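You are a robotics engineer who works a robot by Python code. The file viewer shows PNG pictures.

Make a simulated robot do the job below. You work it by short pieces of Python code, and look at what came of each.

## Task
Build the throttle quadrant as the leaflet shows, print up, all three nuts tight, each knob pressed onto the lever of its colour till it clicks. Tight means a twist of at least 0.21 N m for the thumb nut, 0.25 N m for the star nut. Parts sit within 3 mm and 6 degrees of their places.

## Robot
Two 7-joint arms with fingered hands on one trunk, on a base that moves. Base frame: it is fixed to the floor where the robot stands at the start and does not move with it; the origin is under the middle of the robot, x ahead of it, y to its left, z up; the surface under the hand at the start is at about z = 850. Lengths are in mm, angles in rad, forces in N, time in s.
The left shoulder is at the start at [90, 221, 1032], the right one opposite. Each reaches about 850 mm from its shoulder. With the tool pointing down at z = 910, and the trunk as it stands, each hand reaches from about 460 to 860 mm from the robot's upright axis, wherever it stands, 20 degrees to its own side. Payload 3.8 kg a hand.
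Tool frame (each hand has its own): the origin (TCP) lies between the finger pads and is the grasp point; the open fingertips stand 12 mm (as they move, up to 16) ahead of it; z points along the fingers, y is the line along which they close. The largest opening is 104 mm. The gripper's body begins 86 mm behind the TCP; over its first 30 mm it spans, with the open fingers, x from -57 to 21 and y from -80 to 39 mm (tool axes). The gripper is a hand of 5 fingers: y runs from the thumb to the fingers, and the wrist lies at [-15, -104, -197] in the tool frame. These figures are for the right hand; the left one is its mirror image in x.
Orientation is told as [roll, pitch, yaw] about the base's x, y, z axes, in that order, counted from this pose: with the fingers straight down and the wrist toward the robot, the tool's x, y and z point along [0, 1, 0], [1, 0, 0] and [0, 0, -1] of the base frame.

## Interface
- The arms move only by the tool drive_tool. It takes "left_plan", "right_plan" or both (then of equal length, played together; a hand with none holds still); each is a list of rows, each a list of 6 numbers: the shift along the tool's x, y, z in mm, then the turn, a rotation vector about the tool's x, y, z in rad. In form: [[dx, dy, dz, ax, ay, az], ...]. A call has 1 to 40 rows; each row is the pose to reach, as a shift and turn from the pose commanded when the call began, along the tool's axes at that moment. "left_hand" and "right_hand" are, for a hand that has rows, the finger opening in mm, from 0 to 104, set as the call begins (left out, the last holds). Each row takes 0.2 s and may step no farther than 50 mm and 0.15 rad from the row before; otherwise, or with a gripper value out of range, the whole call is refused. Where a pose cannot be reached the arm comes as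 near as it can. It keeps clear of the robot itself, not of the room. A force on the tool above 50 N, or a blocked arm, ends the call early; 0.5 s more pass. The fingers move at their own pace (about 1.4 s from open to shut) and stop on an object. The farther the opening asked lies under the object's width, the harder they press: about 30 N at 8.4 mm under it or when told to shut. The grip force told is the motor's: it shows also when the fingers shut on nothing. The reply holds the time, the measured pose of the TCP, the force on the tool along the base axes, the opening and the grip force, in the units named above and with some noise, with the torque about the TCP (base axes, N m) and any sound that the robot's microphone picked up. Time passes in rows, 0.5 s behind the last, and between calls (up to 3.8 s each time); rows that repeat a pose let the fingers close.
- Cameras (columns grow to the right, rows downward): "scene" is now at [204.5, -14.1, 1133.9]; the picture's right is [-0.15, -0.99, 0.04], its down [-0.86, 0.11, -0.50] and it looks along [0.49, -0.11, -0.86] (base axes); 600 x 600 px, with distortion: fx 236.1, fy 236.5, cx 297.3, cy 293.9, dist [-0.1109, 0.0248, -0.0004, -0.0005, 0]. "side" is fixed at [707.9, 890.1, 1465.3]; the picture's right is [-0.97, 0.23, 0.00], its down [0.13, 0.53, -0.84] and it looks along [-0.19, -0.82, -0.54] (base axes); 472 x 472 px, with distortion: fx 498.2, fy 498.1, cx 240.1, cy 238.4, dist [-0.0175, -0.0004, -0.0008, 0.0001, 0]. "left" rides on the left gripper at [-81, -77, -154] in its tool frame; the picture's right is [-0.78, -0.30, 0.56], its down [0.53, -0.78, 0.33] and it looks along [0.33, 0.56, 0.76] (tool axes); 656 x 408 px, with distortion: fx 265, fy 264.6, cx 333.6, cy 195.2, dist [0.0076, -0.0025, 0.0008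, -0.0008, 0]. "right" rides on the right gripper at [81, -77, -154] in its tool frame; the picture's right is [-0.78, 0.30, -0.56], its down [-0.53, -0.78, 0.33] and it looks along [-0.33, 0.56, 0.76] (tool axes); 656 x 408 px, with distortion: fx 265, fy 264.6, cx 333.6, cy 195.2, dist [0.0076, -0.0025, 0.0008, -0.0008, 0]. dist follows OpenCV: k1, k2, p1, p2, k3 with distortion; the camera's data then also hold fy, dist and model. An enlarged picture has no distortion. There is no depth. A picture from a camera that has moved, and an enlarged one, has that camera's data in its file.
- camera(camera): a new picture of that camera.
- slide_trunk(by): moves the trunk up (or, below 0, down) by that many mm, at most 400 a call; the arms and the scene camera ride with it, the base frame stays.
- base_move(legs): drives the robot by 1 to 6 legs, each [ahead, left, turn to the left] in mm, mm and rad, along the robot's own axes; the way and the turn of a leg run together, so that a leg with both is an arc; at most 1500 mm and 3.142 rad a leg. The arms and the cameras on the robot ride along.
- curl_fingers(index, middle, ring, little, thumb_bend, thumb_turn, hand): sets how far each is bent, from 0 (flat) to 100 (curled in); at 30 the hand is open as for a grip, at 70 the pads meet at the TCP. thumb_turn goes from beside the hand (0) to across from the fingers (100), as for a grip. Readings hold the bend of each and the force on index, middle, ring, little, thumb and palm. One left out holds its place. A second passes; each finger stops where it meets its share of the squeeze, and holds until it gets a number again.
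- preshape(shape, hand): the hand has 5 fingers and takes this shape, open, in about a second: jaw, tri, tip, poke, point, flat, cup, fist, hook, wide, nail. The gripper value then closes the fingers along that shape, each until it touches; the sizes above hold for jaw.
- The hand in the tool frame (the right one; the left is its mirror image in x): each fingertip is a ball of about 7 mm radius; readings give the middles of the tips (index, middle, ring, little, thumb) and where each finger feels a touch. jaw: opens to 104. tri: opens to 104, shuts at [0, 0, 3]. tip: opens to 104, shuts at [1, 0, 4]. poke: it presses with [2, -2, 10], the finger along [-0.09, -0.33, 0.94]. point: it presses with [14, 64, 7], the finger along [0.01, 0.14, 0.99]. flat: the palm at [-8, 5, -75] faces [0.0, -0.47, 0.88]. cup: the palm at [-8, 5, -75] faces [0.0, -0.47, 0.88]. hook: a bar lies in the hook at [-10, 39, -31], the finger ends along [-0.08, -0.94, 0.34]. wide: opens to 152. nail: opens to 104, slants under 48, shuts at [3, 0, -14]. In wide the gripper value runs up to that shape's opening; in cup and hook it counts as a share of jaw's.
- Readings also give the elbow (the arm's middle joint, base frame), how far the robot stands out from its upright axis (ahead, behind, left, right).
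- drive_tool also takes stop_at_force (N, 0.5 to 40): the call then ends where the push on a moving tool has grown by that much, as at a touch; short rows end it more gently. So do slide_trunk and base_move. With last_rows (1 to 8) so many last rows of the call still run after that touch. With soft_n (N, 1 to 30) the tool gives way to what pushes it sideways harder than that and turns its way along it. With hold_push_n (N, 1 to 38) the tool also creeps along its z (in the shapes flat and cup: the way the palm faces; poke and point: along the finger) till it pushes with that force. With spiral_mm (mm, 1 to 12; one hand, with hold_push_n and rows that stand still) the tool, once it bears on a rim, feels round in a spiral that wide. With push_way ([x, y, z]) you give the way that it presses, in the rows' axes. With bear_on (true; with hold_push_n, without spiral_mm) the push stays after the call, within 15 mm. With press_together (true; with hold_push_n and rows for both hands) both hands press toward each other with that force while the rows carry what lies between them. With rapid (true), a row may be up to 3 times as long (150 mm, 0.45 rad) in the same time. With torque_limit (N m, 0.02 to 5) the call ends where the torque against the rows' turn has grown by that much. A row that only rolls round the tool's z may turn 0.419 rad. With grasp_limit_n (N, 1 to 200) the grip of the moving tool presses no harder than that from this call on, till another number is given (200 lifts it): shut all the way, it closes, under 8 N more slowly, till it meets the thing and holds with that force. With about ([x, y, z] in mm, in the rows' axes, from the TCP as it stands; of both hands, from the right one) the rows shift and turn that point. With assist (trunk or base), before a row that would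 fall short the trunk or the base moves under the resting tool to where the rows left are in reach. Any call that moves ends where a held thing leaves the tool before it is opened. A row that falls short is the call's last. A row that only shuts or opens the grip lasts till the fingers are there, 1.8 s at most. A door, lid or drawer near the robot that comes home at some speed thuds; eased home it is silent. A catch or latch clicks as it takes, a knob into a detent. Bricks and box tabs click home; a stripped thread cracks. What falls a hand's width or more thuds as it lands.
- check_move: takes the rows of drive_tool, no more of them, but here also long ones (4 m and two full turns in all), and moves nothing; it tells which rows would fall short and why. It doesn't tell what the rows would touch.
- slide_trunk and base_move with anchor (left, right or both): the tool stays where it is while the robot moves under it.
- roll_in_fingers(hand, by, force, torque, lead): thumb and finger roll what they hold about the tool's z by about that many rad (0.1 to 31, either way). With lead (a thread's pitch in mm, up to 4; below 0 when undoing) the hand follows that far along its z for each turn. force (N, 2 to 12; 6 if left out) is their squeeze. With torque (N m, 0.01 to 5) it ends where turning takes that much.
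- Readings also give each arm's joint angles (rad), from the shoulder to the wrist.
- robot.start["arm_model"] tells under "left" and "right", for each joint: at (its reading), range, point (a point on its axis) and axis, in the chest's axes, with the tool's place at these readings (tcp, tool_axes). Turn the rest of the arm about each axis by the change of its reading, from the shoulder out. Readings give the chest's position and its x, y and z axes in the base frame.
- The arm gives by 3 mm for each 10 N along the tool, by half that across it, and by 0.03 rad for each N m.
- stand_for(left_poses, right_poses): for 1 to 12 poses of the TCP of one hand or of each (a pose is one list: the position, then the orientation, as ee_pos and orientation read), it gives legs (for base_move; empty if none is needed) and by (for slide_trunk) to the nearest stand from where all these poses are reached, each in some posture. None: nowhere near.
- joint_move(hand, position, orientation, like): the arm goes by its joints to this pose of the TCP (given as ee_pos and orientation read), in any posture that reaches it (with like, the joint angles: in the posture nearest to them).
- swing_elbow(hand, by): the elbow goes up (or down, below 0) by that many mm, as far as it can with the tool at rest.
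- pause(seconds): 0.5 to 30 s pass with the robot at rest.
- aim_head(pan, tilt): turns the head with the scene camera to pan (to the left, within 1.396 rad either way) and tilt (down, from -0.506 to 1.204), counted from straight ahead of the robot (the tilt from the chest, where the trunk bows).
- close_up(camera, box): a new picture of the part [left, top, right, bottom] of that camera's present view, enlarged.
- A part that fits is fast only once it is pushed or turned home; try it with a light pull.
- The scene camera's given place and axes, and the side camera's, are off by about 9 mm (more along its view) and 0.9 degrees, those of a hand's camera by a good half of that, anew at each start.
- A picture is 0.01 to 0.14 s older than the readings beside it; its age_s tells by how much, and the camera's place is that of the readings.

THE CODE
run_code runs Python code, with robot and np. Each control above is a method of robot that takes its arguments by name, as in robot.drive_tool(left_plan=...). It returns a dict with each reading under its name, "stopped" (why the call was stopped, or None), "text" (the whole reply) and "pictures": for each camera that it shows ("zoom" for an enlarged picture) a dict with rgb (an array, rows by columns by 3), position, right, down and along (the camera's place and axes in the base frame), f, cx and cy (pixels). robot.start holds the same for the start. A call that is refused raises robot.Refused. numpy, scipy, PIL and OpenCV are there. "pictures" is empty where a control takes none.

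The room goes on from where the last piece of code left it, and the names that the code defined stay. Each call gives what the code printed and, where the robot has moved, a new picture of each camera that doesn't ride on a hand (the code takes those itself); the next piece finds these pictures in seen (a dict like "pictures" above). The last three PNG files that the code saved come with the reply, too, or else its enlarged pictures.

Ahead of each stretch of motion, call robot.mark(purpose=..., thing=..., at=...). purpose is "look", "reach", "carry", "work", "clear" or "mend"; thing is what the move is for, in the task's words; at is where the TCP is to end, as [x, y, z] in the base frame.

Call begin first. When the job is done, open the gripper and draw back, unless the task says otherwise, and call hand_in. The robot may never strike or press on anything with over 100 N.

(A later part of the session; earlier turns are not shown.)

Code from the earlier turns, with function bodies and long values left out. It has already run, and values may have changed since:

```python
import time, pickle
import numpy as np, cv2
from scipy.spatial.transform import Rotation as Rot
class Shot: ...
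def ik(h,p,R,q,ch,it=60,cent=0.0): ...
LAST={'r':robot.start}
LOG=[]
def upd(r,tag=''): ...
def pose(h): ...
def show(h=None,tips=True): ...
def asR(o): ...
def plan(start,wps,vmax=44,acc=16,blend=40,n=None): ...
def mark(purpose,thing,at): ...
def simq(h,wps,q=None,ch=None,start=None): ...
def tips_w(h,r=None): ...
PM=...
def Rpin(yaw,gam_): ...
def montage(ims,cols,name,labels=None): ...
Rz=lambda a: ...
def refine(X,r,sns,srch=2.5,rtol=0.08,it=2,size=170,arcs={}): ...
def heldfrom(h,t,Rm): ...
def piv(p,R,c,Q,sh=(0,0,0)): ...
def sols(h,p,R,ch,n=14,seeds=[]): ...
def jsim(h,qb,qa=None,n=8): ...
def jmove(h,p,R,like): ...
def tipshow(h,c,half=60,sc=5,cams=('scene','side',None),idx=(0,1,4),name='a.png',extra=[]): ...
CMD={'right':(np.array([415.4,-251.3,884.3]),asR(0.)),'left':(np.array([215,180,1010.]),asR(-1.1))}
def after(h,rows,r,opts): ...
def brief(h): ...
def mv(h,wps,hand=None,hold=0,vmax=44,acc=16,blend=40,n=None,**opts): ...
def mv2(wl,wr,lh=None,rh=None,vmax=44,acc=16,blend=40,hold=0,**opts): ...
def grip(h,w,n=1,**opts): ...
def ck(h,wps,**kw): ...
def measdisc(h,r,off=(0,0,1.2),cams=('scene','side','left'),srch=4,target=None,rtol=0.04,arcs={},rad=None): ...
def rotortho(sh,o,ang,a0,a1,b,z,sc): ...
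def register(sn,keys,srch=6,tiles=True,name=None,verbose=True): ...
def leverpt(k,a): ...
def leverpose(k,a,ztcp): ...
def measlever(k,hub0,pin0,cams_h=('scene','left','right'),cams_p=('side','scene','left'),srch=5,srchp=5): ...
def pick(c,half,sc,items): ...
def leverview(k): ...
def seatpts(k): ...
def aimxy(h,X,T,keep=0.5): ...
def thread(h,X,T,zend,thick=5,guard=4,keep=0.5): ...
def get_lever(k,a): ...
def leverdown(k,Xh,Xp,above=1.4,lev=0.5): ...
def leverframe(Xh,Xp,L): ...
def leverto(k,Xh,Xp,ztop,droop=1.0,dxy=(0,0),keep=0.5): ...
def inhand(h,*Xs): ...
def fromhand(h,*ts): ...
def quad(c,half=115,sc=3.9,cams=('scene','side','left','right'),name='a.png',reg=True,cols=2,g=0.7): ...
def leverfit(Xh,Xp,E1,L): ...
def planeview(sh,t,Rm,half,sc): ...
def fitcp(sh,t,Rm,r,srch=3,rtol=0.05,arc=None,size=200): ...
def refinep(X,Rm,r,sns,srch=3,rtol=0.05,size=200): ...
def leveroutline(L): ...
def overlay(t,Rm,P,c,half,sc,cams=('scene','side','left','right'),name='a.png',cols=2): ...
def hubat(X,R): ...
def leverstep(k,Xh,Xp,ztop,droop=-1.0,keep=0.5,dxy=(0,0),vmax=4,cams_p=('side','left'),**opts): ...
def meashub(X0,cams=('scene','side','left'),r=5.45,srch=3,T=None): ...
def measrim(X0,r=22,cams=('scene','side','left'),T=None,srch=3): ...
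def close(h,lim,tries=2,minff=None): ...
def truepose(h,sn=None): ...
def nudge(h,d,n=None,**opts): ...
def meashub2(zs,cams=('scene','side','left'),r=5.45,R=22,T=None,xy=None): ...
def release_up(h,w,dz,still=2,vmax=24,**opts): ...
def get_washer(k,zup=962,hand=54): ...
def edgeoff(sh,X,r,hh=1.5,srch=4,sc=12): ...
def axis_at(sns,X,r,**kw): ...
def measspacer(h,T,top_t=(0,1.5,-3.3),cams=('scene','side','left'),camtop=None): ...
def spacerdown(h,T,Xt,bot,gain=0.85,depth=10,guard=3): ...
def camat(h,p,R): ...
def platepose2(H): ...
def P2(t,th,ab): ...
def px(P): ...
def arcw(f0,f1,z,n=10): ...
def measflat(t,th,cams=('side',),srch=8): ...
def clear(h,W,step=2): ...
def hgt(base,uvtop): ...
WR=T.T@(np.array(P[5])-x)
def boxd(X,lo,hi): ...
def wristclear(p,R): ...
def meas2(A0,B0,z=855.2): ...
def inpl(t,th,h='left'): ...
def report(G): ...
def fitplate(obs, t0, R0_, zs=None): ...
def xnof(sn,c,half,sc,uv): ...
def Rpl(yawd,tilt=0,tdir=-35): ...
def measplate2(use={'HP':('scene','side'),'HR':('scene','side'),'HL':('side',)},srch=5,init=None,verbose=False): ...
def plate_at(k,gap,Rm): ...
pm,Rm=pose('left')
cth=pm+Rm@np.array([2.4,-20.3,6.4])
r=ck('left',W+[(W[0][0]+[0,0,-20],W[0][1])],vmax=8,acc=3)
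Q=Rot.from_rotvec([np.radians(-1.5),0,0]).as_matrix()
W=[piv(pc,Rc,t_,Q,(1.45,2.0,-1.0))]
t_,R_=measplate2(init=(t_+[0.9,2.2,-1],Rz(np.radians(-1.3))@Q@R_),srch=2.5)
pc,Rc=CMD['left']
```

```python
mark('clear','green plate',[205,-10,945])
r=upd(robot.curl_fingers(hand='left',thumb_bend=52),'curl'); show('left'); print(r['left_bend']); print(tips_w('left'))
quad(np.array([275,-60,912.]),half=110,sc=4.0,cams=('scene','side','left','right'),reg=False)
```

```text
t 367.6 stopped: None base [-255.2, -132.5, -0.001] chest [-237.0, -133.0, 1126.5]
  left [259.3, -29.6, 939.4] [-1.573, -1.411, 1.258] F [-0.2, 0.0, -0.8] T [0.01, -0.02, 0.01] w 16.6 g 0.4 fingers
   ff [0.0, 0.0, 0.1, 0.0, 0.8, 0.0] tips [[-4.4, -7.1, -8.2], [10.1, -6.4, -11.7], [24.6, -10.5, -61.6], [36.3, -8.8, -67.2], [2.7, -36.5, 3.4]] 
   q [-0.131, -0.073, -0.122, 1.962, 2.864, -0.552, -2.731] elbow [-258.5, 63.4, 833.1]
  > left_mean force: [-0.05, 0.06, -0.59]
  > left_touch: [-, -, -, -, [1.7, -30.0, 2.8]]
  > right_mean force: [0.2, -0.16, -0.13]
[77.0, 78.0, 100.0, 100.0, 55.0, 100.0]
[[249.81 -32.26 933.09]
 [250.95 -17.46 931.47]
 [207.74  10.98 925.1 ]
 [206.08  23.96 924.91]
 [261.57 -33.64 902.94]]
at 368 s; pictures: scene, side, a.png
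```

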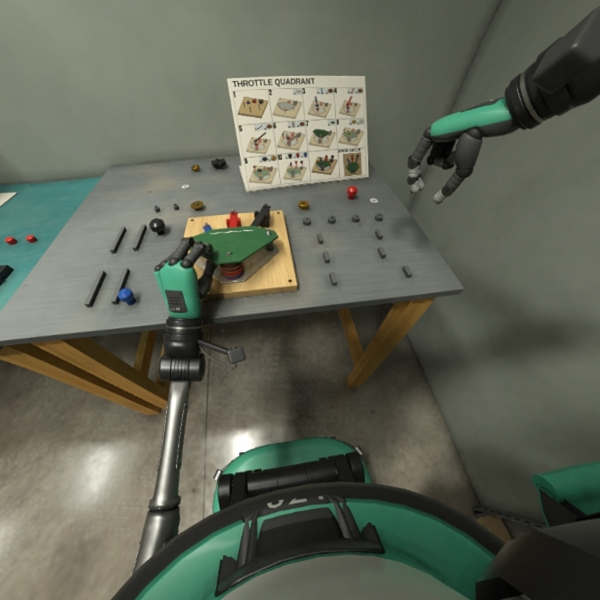

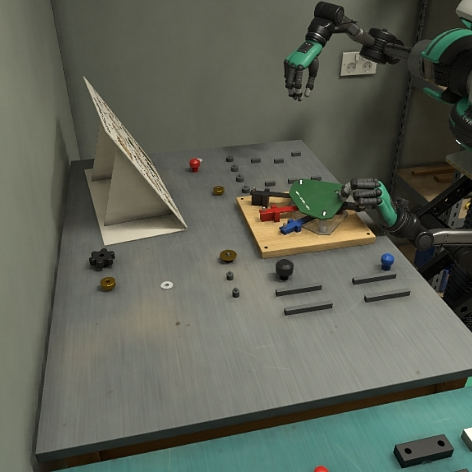

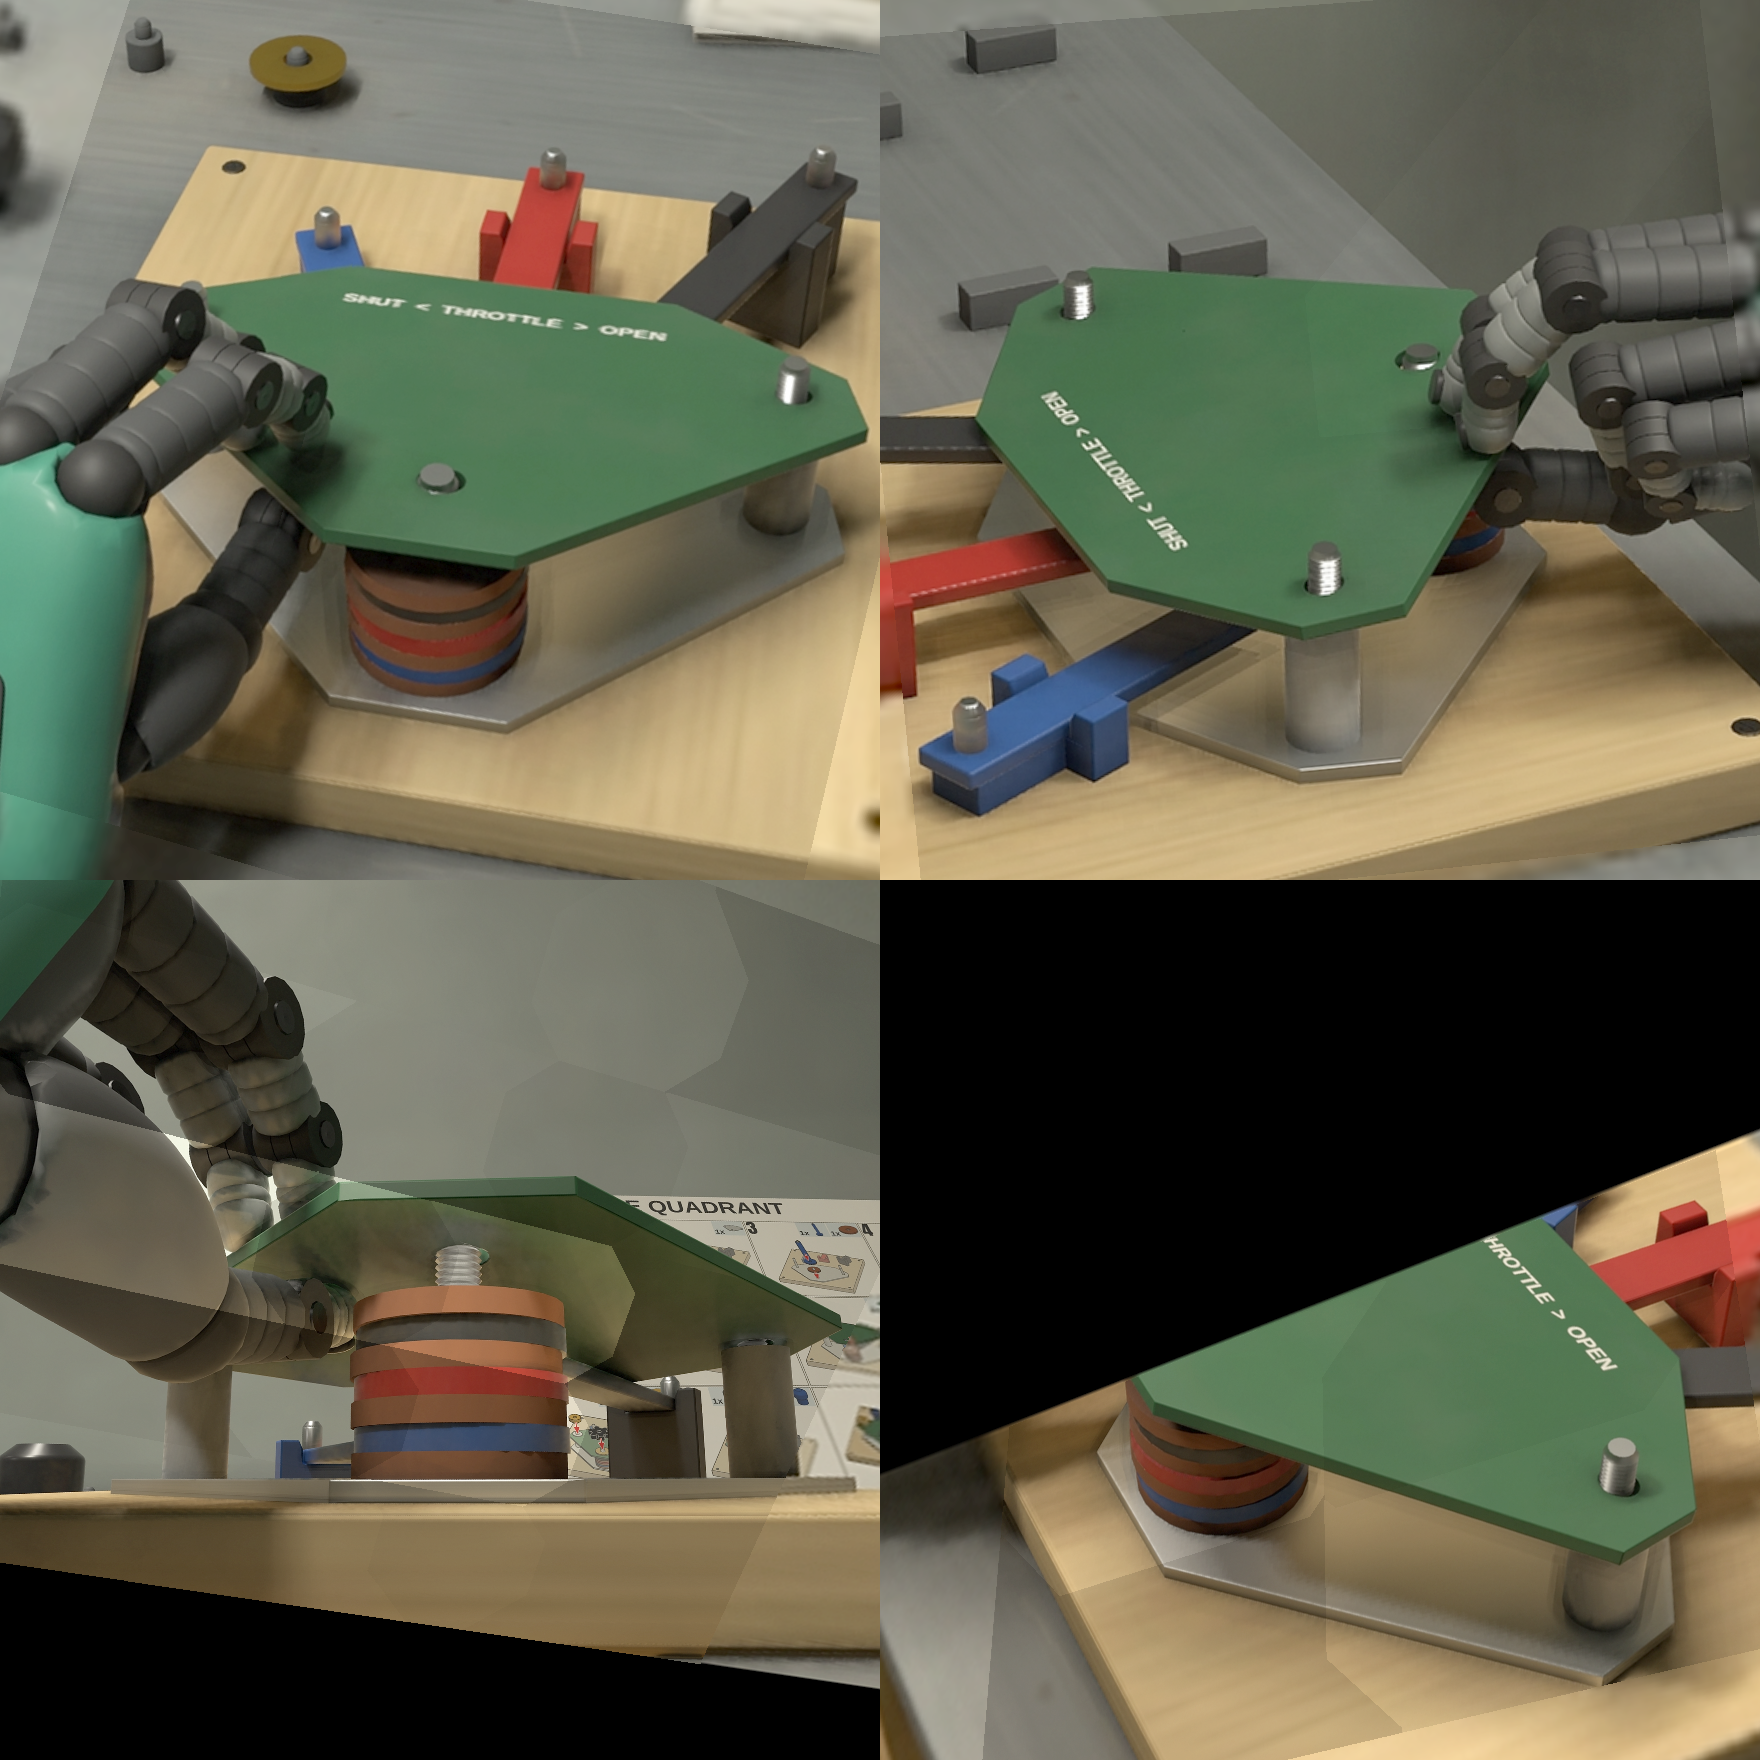

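```python
c=np.array([244.4,-65.8,918.])
quad(c,half=45,sc=10,cams=('scene','side','left','right'),reg=False)
for zz in (922,918):
    X,e,ims,ob=refine(np.array([244.6,-66,zz]),5.5,['tscene','tside'],srch=3); print(X,e)
montage(ims,2,'b.png')
```

```text
[244.65 -64.91 923.7 ] [0.69 0.69]
[243.26 -64.43 919.79] [0.5 0.5]
at 368 s; pictures: a.png, b.png
```

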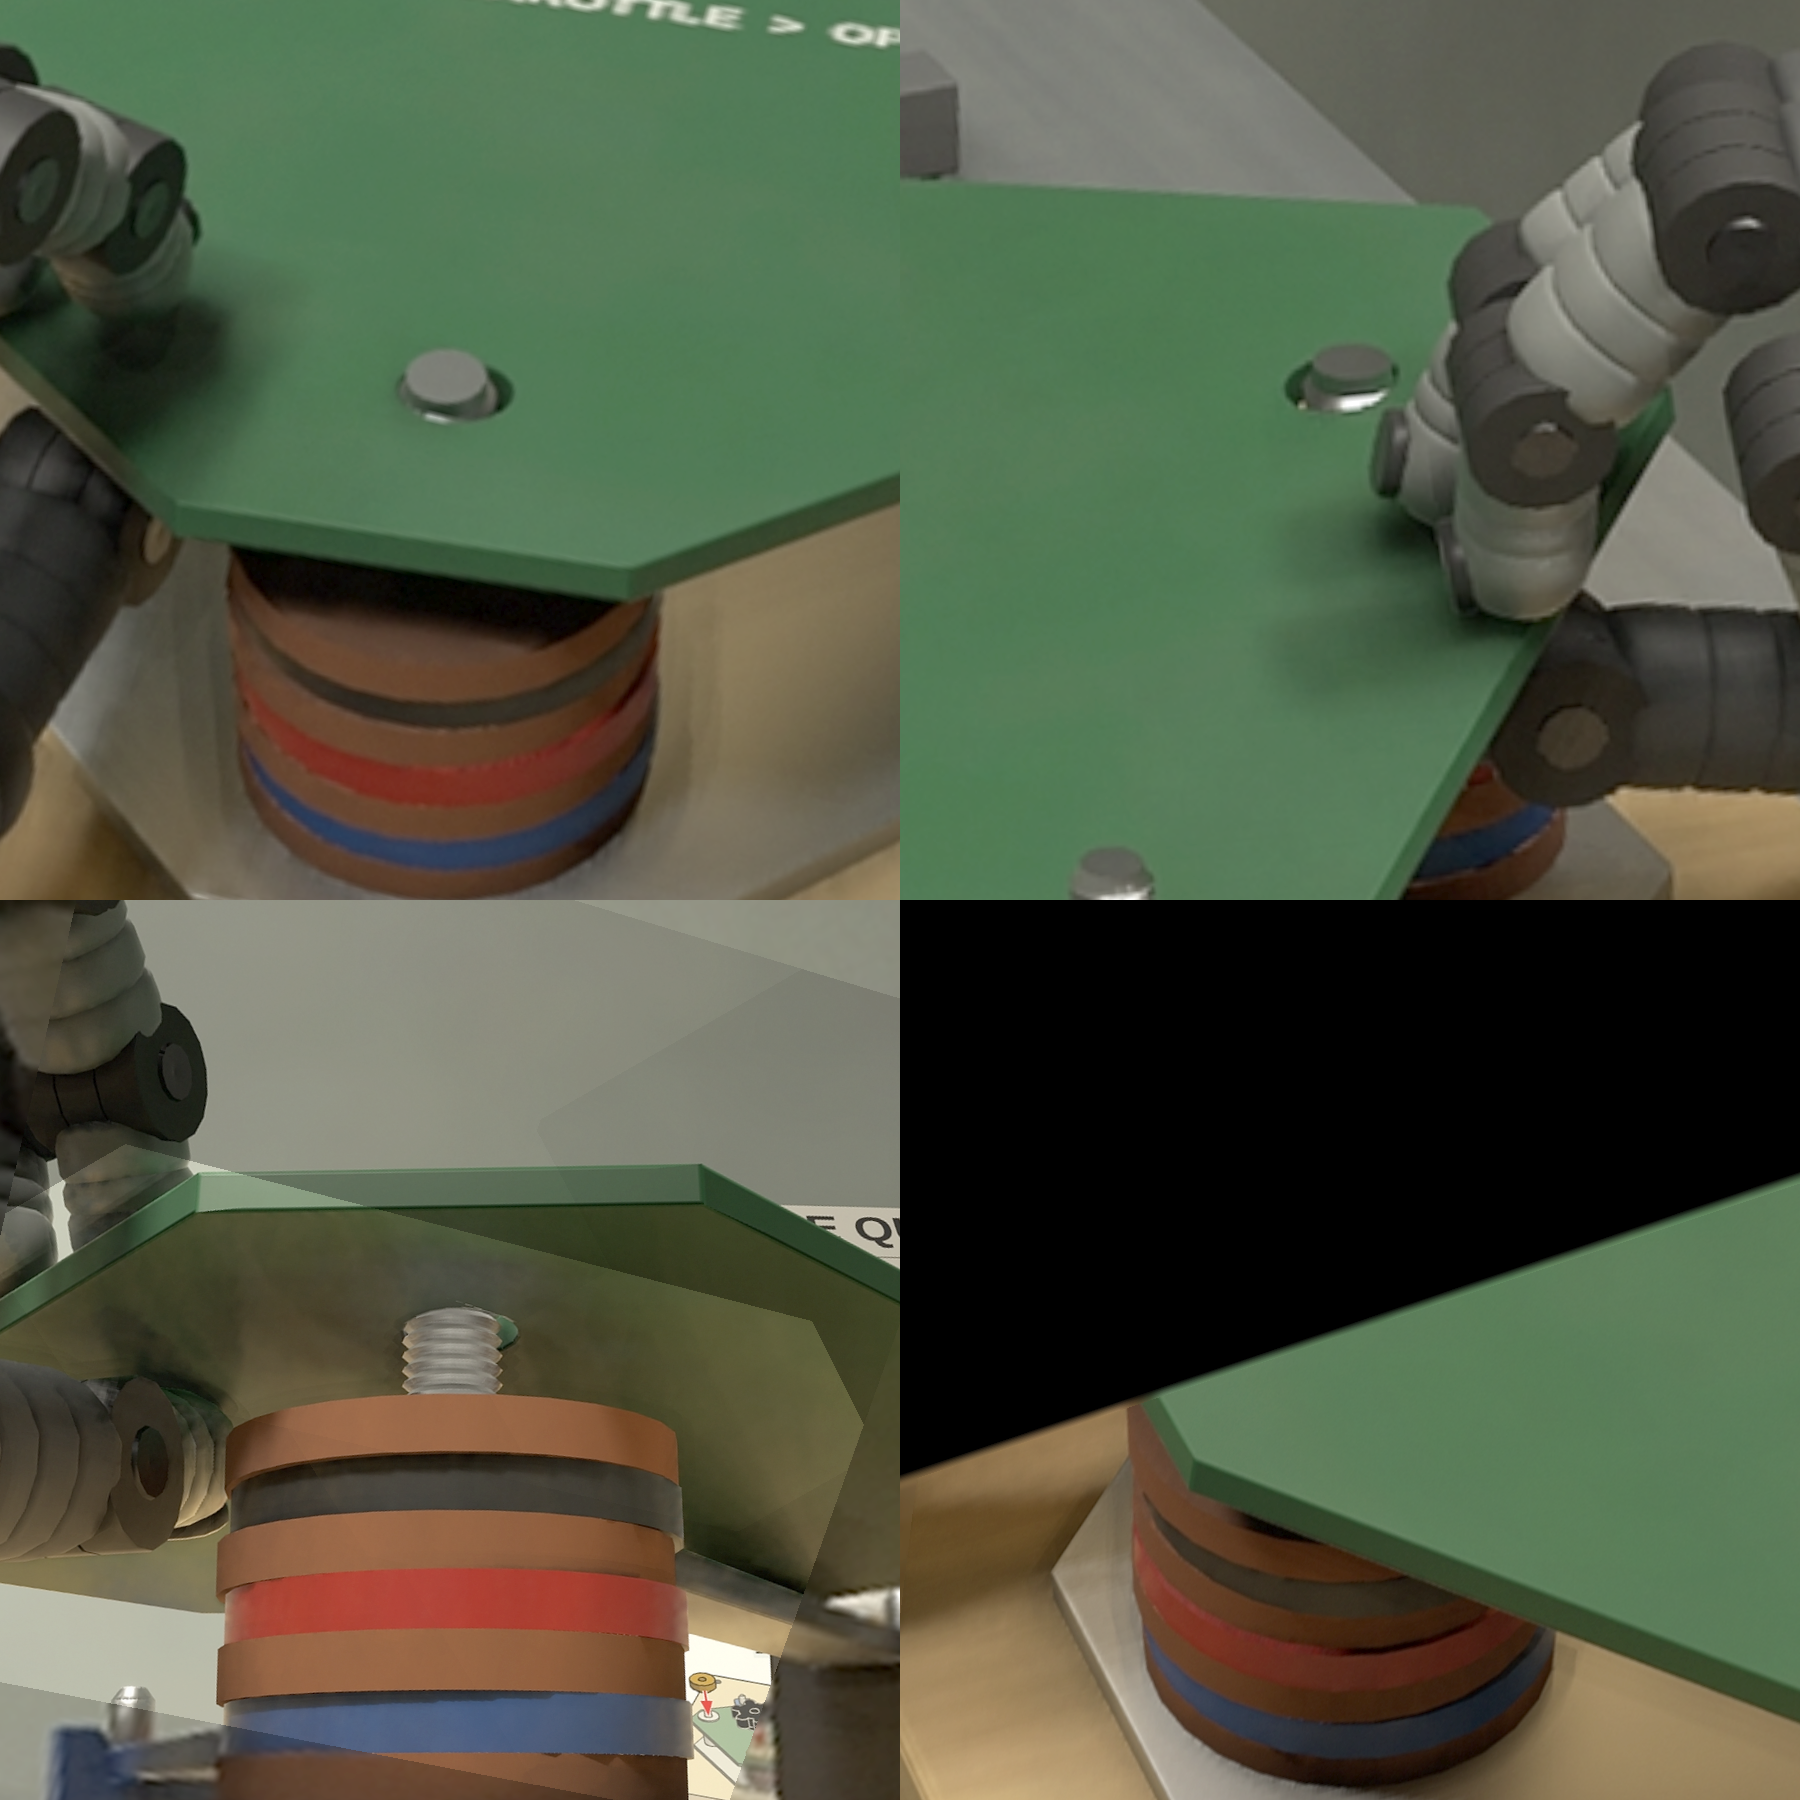

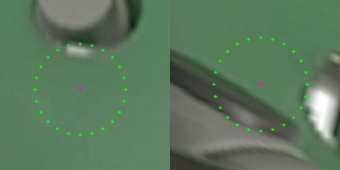

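```python
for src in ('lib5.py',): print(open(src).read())
print(robot.start['chest position'],robot.start['chest axes'],robot.start['trunk travel left (down, up)'] if 'trunk travel left (down, up)' in robot.start else [ (k,v) for k,v in robot.start.items() if 'trunk' in k])
seenz=set()
for tag,r in LOG:
    z=round(r['chest position'][2]/10)
    if z not in seenz: seenz.add(z); print(r['t'],r['robot x, y, heading'],r['chest position'],r['chest axes'][0])
```

```text
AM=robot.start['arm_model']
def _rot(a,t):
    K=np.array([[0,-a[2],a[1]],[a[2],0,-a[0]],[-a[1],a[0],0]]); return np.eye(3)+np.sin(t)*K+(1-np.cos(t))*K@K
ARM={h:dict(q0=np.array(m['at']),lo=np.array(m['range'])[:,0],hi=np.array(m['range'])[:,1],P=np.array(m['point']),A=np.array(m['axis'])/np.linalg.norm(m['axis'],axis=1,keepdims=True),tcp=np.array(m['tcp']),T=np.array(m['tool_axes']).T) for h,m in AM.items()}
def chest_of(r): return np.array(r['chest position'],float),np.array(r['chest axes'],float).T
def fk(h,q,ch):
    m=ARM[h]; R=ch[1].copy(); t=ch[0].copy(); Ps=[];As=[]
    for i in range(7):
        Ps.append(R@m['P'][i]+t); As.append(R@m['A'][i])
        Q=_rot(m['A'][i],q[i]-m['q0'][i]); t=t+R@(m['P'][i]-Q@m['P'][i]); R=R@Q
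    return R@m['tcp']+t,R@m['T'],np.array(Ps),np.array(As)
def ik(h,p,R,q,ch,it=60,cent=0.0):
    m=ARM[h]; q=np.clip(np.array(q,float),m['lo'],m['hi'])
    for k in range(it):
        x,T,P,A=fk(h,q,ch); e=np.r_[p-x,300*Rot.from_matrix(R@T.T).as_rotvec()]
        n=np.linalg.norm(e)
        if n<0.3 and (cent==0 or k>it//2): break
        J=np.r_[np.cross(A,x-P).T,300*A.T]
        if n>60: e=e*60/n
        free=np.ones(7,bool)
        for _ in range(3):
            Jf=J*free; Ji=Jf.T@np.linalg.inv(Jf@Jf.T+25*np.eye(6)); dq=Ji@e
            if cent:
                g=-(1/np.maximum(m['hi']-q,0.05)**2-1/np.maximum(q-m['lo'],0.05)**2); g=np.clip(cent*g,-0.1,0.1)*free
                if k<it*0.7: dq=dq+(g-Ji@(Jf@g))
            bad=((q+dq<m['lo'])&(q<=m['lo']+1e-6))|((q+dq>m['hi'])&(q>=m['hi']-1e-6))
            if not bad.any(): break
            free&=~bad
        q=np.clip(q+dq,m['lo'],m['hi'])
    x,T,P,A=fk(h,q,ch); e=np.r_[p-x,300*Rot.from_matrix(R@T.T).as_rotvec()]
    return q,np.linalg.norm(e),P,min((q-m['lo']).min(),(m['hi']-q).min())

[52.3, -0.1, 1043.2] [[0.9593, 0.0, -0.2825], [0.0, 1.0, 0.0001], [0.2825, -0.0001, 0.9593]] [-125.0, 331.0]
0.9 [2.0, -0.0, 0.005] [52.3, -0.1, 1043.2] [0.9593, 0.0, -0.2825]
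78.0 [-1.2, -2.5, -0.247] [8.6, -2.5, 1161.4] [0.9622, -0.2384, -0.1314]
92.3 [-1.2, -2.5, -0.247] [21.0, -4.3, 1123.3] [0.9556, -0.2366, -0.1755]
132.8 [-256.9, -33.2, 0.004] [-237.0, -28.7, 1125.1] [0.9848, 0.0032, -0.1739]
at 368 s; pictures: none, as the robot has not moved
```

```python
def chest_model(bx,by,th,tr):
    x=np.interp(tr,[-60,0,75,115,200],[78,50,22,10,-10]); z=1043+tr*1.04; a=np.radians(np.interp(tr,[-60,0,75,115,200],[22,16.4,10.1,7.55,3]))
    A=Rot.from_rotvec([0,a,0]).as_matrix(); return Rz(th)@np.array([x,0,z])+[bx,by,0],Rz(th)@A
QG={'left':np.array([1.4,0.6,-1.05,1.8,0.96,-1.39,0.6]),'right':np.array([1.46,0.9,-0.9,1.9,1.3,-1.35,0.4])}
print(QG)
def yawscan(h,p,ch,yaws=np.arange(-1.5,1.51,0.25),mgmin=0.08):
    out=[]; 
    for sgn in (1,-1):
        q=QG[h].copy()
        ys=[y for y in yaws if (y>=0 if sgn>0 else y<0)]; ys=sorted(ys,key=abs)
        for y in ys:
            qq,e,P,mg=ik(h,np.array(p,float),asR(y),q,ch,it=50,cent=0.01)
            if e<1.5:
                q=qq
                if mg>mgmin: out.append((y,mg))
    return sorted(out)
def fmt(o): return '-' if not o else '%.2f..%.2f(%.2f)'%(o[0][0],o[-1][0],max(m for _,m in o))
TL={'brass':(530,44.6,868),'washL':(667.5,101.5,861),'pivot':(244,-66,925),'studL':(307,13,925)}
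TR={'washR':(507.6,-477,861),'pivot':(244,-66,925),'studR':(306,-145,925)}
t0=time.time()
for st_ in [(-255,-132,0,75),(-255,-132,0,0),(-200,-100,0,75),(-150,-100,0,75),(-150,-100,0,0),(-180,-30,0,0),(-120,-130,0,75),(-120,-200,0.2,75)]:
    ch=chest_model(*st_); print(st_,'L',{k:fmt(yawscan('left',p,ch)) for k,p in TL.items()},'\n     R',{k:fmt(yawscan('right',p,ch)) for k,p in TR.items()})
print(time.time()-t0)
```

```text
{'left': array([ 1.4 ,  0.6 , -1.05,  1.8 ,  0.96, -1.39,  0.6 ]), 'right': array([ 1.46,  0.9 , -0.9 ,  1.9 ,  1.3 , -1.35,  0.4 ])}
(-255, -132, 0, 75) L {'brass': '0.00..0.25(0.27)', 'washL': '-', 'pivot': '-1.50..1.50(0.73)', 'studL': '-1.50..1.50(0.81)'} 
     R {'washR': '-0.75..0.00(0.57)', 'pivot': '-1.50..1.50(0.83)', 'studR': '-1.50..1.50(0.89)'}
(-255, -132, 0, 0) L {'brass': '-0.50..0.75(0.72)', 'washL': '-', 'pivot': '-1.50..1.50(0.65)', 'studL': '-1.50..1.50(0.69)'} 
     R {'washR': '-1.00..0.50(0.84)', 'pivot': '-1.25..1.50(0.76)', 'studR': '-1.25..1.50(0.78)'}
(-200, -100, 0, 75) L {'brass': '-0.75..1.00(0.80)', 'washL': '-', 'pivot': '-1.50..1.50(0.57)', 'studL': '-1.50..1.50(0.69)'} 
     R {'washR': '-1.25..0.50(0.98)', 'pivot': '-1.50..1.50(0.65)', 'studR': '-1.50..1.50(0.76)'}
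(-150, -100, 0, 75) L {'brass': '-1.25..1.25(0.93)', 'washL': '-', 'pivot': '-1.50..1.25(0.37)', 'studL': '-1.50..1.50(0.59)'} 
     R {'washR': '-1.50..1.00(0.98)', 'pivot': '-1.25..1.50(0.46)', 'studR': '-1.50..1.50(0.61)'}
(-150, -100, 0, 0) L {'brass': '-1.50..1.50(0.78)', 'washL': '-', 'pivot': '-1.50..1.25(0.32)', 'studL': '-1.50..1.50(0.52)'} 
     R {'washR': '-1.50..1.25(0.81)', 'pivot': '-1.25..1.50(0.40)', 'studR': '-1.50..1.50(0.54)'}
(-180, -30, 0, 0) L {'brass': '-1.25..1.25(0.80)', 'washL': '-', 'pivot': '-1.50..1.50(0.51)', 'studL': '-1.50..1.50(0.67)'} 
     R {'washR': '-1.50..0.75(0.82)', 'pivot': '-1.50..1.50(0.42)', 'studR': '-1.50..1.50(0.61)'}
(-120, -130, 0, 75) L {'brass': '-1.50..1.50(0.92)', 'washL': '0.25..0.25(0.20)', 'pivot': '-1.50..1.25(0.26)', 'studL': '-1.50..1.50(0.47)'} 
     R {'washR': '-1.50..1.50(1.00)', 'pivot': '-1.25..1.50(0.41)', 'studR': '-1.50..1.50(0.51)'}
(-120, -200, 0.2, 75) L {'brass': '-1.00..1.50(0.89)', 'washL': '-', 'pivot': '-1.50..1.50(0.39)', 'studL': '-1.50..1.50(0.61)'} 
     R {'washR': '-1.50..1.50(0.97)', 'pivot': '-1.25..1.50(0.39)', 'studR': '-1.25..1.50(0.43)'}
28.941200256347656
at 368 s; pictures: none, as the robot has not moved
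```

```python
def P6(p,y): return [float(p[0]),float(p[1]),float(p[2]),0.,0.,float(y)]
def sf(L=None,R=None):
    a={}
    if L: a['left_poses']=[P6(*x) for x in L]
    if R: a['right_poses']=[P6(*x) for x in R]
    r=robot.stand_for(**a); return r['text'].replace('\n',' ')
print('washers',sf([((530,44.6,868),0),((667.5,101.5,861),0),((244,-66,925),-0.8),((307,13,925),-0.5)],[((507.6,-477,861),-0.3),((306,-145,925),0.3)]))
print('washers+lift',sf([((530,44.6,868),0),((667.5,101.5,861),0),((667.5,101.5,900),0),((244,-66,925),-0.8),((244,-66,960),-0.8),((307,13,925),-0.5),((307,13,960),-0.5)],[((507.6,-477,861),-0.3),((306,-145,925),0.3),((306,-145,960),0.3)]))
print('far nuts',sf([((780,80.6,866),0)],[((790,-2,872),0.2)]))
print('far nuts+studs',sf([((780,80.6,866),0),((307,13,930),-0.8)],[((790,-2,872),0.3),((244,-66,935),0.9)]))
print('nutL+studL',sf([((780,80.6,866),0),((307,13,930),-0.8)]))
for st_ in [(-150,-40,0,0),(-130,-40,0,0),(-130,-60,0,30),(-150,-60,0,-40),(-110,-60,0,75)]:
    ch=chest_model(*st_); print(st_,'L',{k:fmt(yawscan('left',p,ch)) for k,p in TL.items()},'\n     R',{k:fmt(yawscan('right',p,ch)) for k,p in TR.items()})
```

```text
washers legs: [[225.0, 75.0, 0.0]] by: 100.0
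washers+lift legs: [[150.0, 225.0, 0.0], [0.0, 0.0, -0.262]] by: -100.0
far nuts legs: None by: None
far nuts+studs legs: None by: None
nutL+studL legs: [[225.0, -75.0, 0.0], [0.0, 0.0, -1.047]] by: 0.0
(-150, -40, 0, 0) L {'brass': '-1.50..1.50(0.79)', 'washL': '-', 'pivot': '-1.50..1.25(0.39)', 'studL': '-1.50..1.50(0.54)'} 
     R {'washR': '-1.50..1.00(0.82)', 'pivot': '-1.25..1.50(0.32)', 'studR': '-1.50..1.50(0.51)'}
(-130, -40, 0, 0) L {'brass': '-1.50..1.50(0.79)', 'washL': '-0.25..0.50(0.58)', 'pivot': '-1.50..1.25(0.34)', 'studL': '-1.50..1.50(0.46)'} 
     R {'washR': '-1.50..1.25(0.83)', 'pivot': '-1.25..1.50(0.29)', 'studR': '-1.50..1.50(0.44)'}
(-130, -60, 0, 30) L {'brass': '-1.50..1.50(0.84)', 'washL': '-0.25..0.25(0.42)', 'pivot': '-1.50..1.25(0.36)', 'studL': '-1.50..1.50(0.46)'} 
     R {'washR': '-1.50..1.25(0.89)', 'pivot': '-1.25..1.50(0.36)', 'studR': '-1.50..1.50(0.46)'}
(-150, -60, 0, -40) L {'brass': '-1.50..1.50(0.72)', 'washL': '-0.25..0.25(0.52)', 'pivot': '-1.50..1.00(0.36)', 'studL': '-1.50..0.75(0.51)'} 
     R {'washR': '-1.50..1.25(0.72)', 'pivot': '-1.00..1.50(0.34)', 'studR': '-0.75..1.50(0.50)'}
(-110, -60, 0, 75) L {'brass': '-1.50..1.50(0.93)', 'washL': '-0.25..0.25(0.45)', 'pivot': '-1.50..1.25(0.37)', 'studL': '-1.50..1.50(0.43)'} 
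     R {'washR': '-1.50..1.25(1.01)', 'pivot': '-1.25..1.50(0.35)', 'studR': '-1.50..1.50(0.42)'}
at 368 s; pictures: scene, side
```

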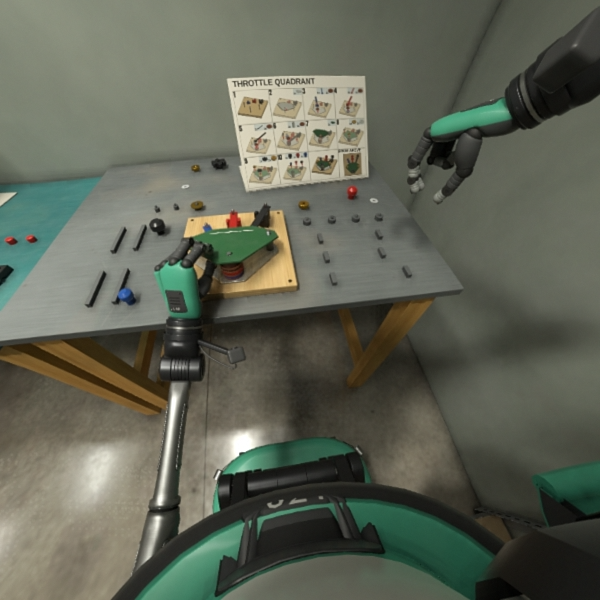

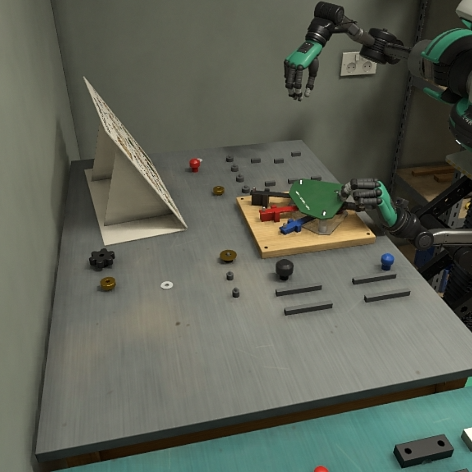

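```python
for yf in (-0.2,):
  for yp,yl in [(-0.6,-0.6),(-1.2,-1.0),(-1.7,-1.3),(0,0)]:
    print(yf,yp,yl,'all',sf([((780,80.6,866),yf),((790,-2,872),yf),((244,-66,930),yp),((307,13,930),yl)]),'| washL,nutL,studL',sf([((780,80.6,866),yf),((780,80.6,900),yf),((667.5,101.5,861),yf),((307,13,925),yl),((307,13,960),yl)]))
print('star',sf([((790,-2,872),-0.2),((790,-2,920),-0.2)]),'both',sf([((790,-2,872),-0.2),((790,-2,920),-0.2),((780,80.6,866),-0.2),((780,80.6,920),-0.2)]))
print('washL',sf([((667.5,101.5,861),0),((667.5,101.5,910),0)]))
```

```text
-0.2 -0.6 -0.6 all legs: None by: None | washL,nutL,studL legs: [[225.0, 0.0, 0.0], [0.0, 0.0, -1.571]] by: 100.0
-0.2 -1.2 -1.0 all legs: None by: None | washL,nutL,studL legs: [[225.0, -75.0, 0.0], [0.0, 0.0, -1.047]] by: 0.0
-0.2 -1.7 -1.3 all legs: None by: None | washL,nutL,studL legs: [[225.0, -75.0, 0.0], [0.0, 0.0, -1.047]] by: 0.0
-0.2 0 0 all legs: None by: None | washL,nutL,studL legs: [[150.0, 375.0, 0.0], [0.0, 0.0, -1.047]] by: -100.0
star legs: [[225.0, 75.0, 0.0], [0.0, 0.0, -1.047]] by: 0.0 both legs: [[225.0, 150.0, 0.0], [0.0, 0.0, -1.047]] by: 0.0
washL legs: [[300.0, 0.0, 0.0]] by: 0.0
at 368 s; pictures: scene, side
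```

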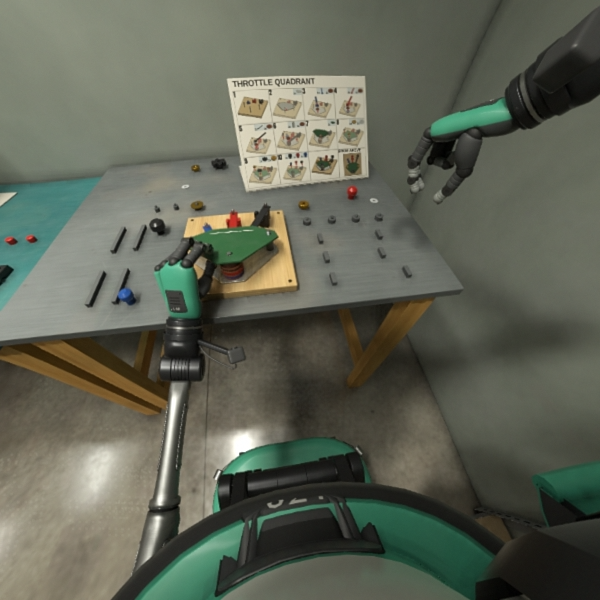

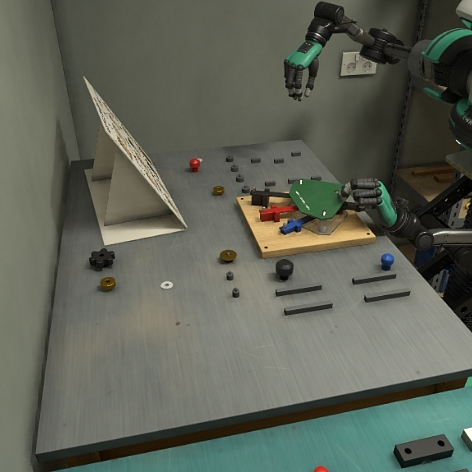

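```python
TL={'brass':(530,44.6,868),'washL':(667.5,101.5,861),'pivot':(244,-66,925),'studL':(307,13,925),'blue':(212,146,880),'blackpin':(423,-146,945)}
TR={'washR':(507.6,-477,861),'studR':(306,-145,925),'red':(529,-409,880),'redpin':(422,-67,935)}
for st_ in [(-170,-20,-0.35,75),(-150,-20,-0.25,75),(-190,20,-0.45,75)]:
    ch=chest_model(*st_); print(st_,'L',{k:fmt(yawscan('left',p,ch,np.arange(-2,1.51,0.25))) for k,p in TL.items()},'\n     R',{k:fmt(yawscan('right',p,ch)) for k,p in TR.items()})
for st_ in [(-40,0,-0.35,75),(-20,0,-0.35,75),(-40,0,-0.5,75),(-50,20,-0.6,75)]:
    ch=chest_model(*st_); print(st_,{k:fmt(yawscan('left',p,ch)) for k,p in {'star':(790,-2,872),'nutL':(780,80.6,866),'studL':(307,13,925)}.items()})
pc,Rc=CMD['left']=pose('left'); bk=np.array([-0.945,0.326,0])
W=[(pc+12*bk+[0,0,-5],Rc,0.3),(pc+52*bk+[0,0,-5],Rc,0.6),(pc+75*bk+[0,10,70],Rpin(-0.5,np.radians(22)))]
clear('left',W,2); ck('left',W,vmax=26,acc=8,blend=15)
```

```text
(-170, -20, -0.35, 75) L {'brass': '-1.75..1.50(0.95)', 'washL': '-0.50..0.50(0.64)', 'pivot': '-2.00..1.00(0.44)', 'studL': '-2.00..1.25(0.59)', 'blue': '-2.00..-1.75(0.24)', 'blackpin': '-2.00..1.25(0.84)'} 
     R {'washR': '-', 'studR': '-1.50..1.50(0.80)', 'red': '-', 'redpin': '-0.75..1.25(0.47)'}
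(-150, -20, -0.25, 75) L {'brass': '-1.75..1.50(0.94)', 'washL': '-0.50..0.50(0.64)', 'pivot': '-2.00..1.00(0.46)', 'studL': '-2.00..1.25(0.60)', 'blue': '-2.00..-1.75(0.23)', 'blackpin': '-2.00..1.00(0.85)'} 
     R {'washR': '-1.25..0.25(0.82)', 'studR': '-1.50..1.50(0.71)', 'red': '-1.00..0.25(0.81)', 'redpin': '-1.25..1.50(0.68)'}
(-190, 20, -0.45, 75) L {'brass': '-1.75..1.50(0.96)', 'washL': '-0.25..0.50(0.58)', 'pivot': '-2.00..1.00(0.49)', 'studL': '-2.00..1.25(0.61)', 'blue': '-2.00..-1.75(0.23)', 'blackpin': '-2.00..1.00(0.83)'} 
     R {'washR': '-', 'studR': '-1.50..1.50(0.83)', 'red': '-', 'redpin': '-0.50..1.00(0.33)'}
(-40, 0, -0.35, 75) {'star': '-0.25..0.00(0.38)', 'nutL': '-0.75..0.50(0.79)', 'studL': '-'}
(-20, 0, -0.35, 75) {'star': '-0.75..0.50(0.70)', 'nutL': '-0.75..0.75(0.94)', 'studL': '-'}
(-40, 0, -0.5, 75) {'star': '-0.75..0.50(0.83)', 'nutL': '-1.00..1.00(0.96)', 'studL': '-'}
(-50, 20, -0.6, 75) {'star': '-0.75..0.75(0.87)', 'nutL': '-1.00..1.00(0.97)', 'studL': '-'}
0 tcp [253. -27. 937.] wrist [ 65.  32. 831.] cam [ 78. -67. 873.] err 0.0 mg 0.17 elbow [-264.   20.  842.]
2 tcp [214. -14. 937.] wrist [ 26.  48. 834.] cam [ 38. -52. 875.] err 0.0 mg 0.19 elbow [-302.   26.  853.]
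4 tcp [198.  -3. 975.] wrist [  6.  92. 913.] cam [ 12. -14. 936.] err 0.0 mg 0.15 elbow [-317.  124.  854.]
6 tcp [ 190.    4. 1006.] wrist [  1. 121. 978.] cam [  0.  13. 989.] err 3.4 mg 0.00 elbow [-282.  269.  905.]
7 tcp [ 188.    5. 1009.] wrist [  1. 124. 987.] cam [ -1.  16. 996.] err 7.2 mg 0.00 elbow [-275.  283.  915.]
[-0.33  0.73  0.05  2.51  2.28  0.05 -1.61]
13 rows: left hand would fall short: row 12, 13 (row 12: joint 4 at its end (1 is at the shoulder); short by 7.0 mm and 0.035 rad; the last pose is in reach with the trunk moved by 50.0 mm; with assist the robot looks for a place from which the rows are in reach)
at 368 s; pictures: scene, side
```

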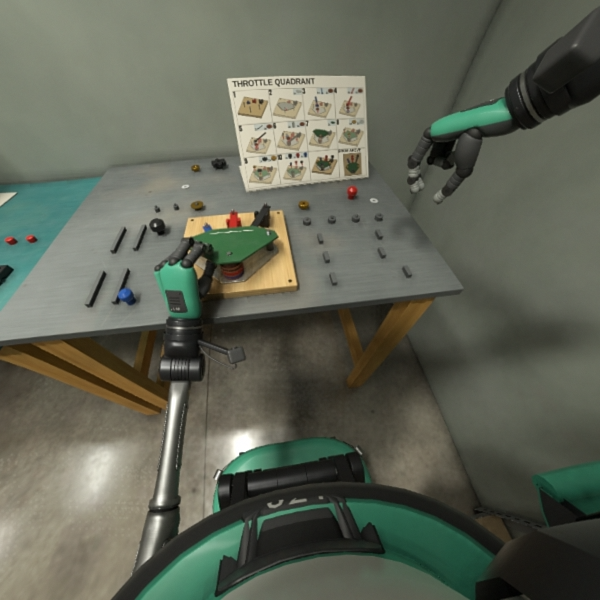

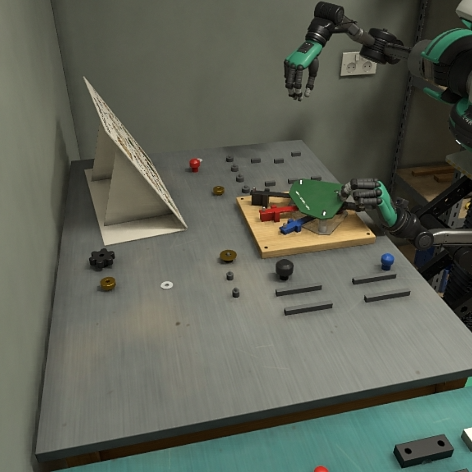

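```python
W=[(pc+12*bk+[0,0,-5],Rc,0.3),(pc+52*bk+[0,0,-5],Rc,0.6),(np.array([215,10,995.]),Rpin(-0.5,np.radians(15))),(np.array([290,60,1030.]),Rpin(-0.8,np.radians(40))),(np.array([330,80,1020.]),Rpin(-0.8,np.radians(70))),(np.array([350,70,1000.]),asR(-0.3))]
pp,RR=plan(CMD['left'],W); o=simq('left',W,start=CMD['left'])
for p,R,x in zip(pp,RR,o): print(p.round(),'wr',(p+R@WR).round(),'e %.1f'%x[0],x[3].round(2),x[2].round())
r=ck('left',W); print(r['text'])
```

```text
[253. -27. 936.] wr [ 65.  32. 831.] e 0.0 [-0.17 -0.23 -0.03  1.97  2.56 -0.63 -2.5 ] [-264.   20.  842.]
[237. -22. 934.] wr [ 49.  37. 829.] e 0.0 [-0.22 -0.24 -0.02  2.01  2.54 -0.66 -2.48] [-279.   18.  847.]
[214. -12. 938.] wr [ 25.  51. 836.] e 0.0 [-0.31 -0.2  -0.02  2.09  2.55 -0.65 -2.45] [-303.   30.  852.]
[212.  -4. 957.] wr [ 23.  78. 870.] e 0.0 [-0.31 -0.07 -0.01  2.21  2.43 -0.51 -2.26] [-306.   69.  848.]
[214.   4. 979.] wr [ 27. 108. 913.] e 0.0 [-0.27  0.18  0.01  2.31  2.31 -0.34 -1.98] [-294.  140.  848.]
[223.  14. 996.] wr [ 41. 137. 954.] e 0.0 [-0.21  0.51  0.04  2.35  2.24 -0.17 -1.67] [-264.  232.  873.]
[ 240.   27. 1007.] wr [ 65. 165. 990.] e 0.0 [-0.12  0.84  0.05  2.32  2.24 -0.08 -1.38] [-225.  307.  927.]
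[ 260.   40. 1016.] wr [  96.  192. 1024.] e 0.0 [-0.    1.09  0.03  2.24  2.26 -0.11 -1.16] [-192.  347.  982.]
[ 279.   53. 1024.] wr [ 128.  214. 1058.] e 0.0 [ 0.22  1.23 -0.09  2.13  2.26 -0.24 -0.99] [-164.  363. 1022.]
[ 295.   62. 1028.] wr [ 155.  226. 1090.] e 0.0 [ 0.56  1.31 -0.36  2.03  2.16 -0.36 -0.79] [-140.  367. 1051.]
[ 306.   68. 1026.] wr [ 174.  225. 1116.] e 0.0 [ 0.86  1.3  -0.59  1.96  1.96 -0.51 -0.55] [-119.  365. 1063.]
[ 316.   73. 1023.] wr [ 195.  220. 1141.] e 0.0 [ 1.02  1.22 -0.67  1.88  1.79 -0.71 -0.4 ] [ -94.  356. 1060.]
[ 326.   78. 1021.] wr [ 215.  210. 1162.] e 0.0 [ 1.15  1.13 -0.73  1.8   1.67 -0.9  -0.3 ] [ -67.  344. 1059.]
[ 334.   78. 1016.] wr [ 226.  192. 1176.] e 0.0 [ 1.25  1.07 -0.79  1.77  1.53 -1.02 -0.14] [ -48.  334. 1063.]
[ 338.   76. 1012.] wr [ 231.  171. 1183.] e 0.0 [ 1.31  1.03 -0.84  1.76  1.4  -1.1   0.04] [ -35.  327. 1066.]
[ 343.   74. 1007.] wr [ 237.  150. 1189.] e 0.0 [ 1.37  0.97 -0.89  1.74  1.29 -1.19  0.2 ] [ -20.  317. 1070.]
[ 347.   72. 1003.] wr [ 246.  131. 1194.] e 0.0 [ 1.42  0.92 -0.94  1.71  1.21 -1.29  0.32] [  -6.  306. 1074.]
[ 349.   70. 1001.] wr [ 252.  119. 1197.] e 0.0 [ 1.46  0.88 -0.98  1.69  1.18 -1.34  0.38] [   3.  298. 1078.]
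[ 350.   70. 1000.] wr [ 255.  115. 1197.] e 0.0 [ 1.47  0.87 -0.99  1.68  1.17 -1.35  0.4 ] [   6.  296. 1080.]
19 rows: every row is in reach
every row is in reach
left fingertips at the last pose, as now bent (base frame): [[343.0, 67.0, 1008.0], [347.0, 81.0, 1012.0], [349.0, 96.0, 1062.0], [353.0, 106.0, 1067.0], [323.0, 78.0, 995.0]]
at 368 s; pictures: scene, side
```

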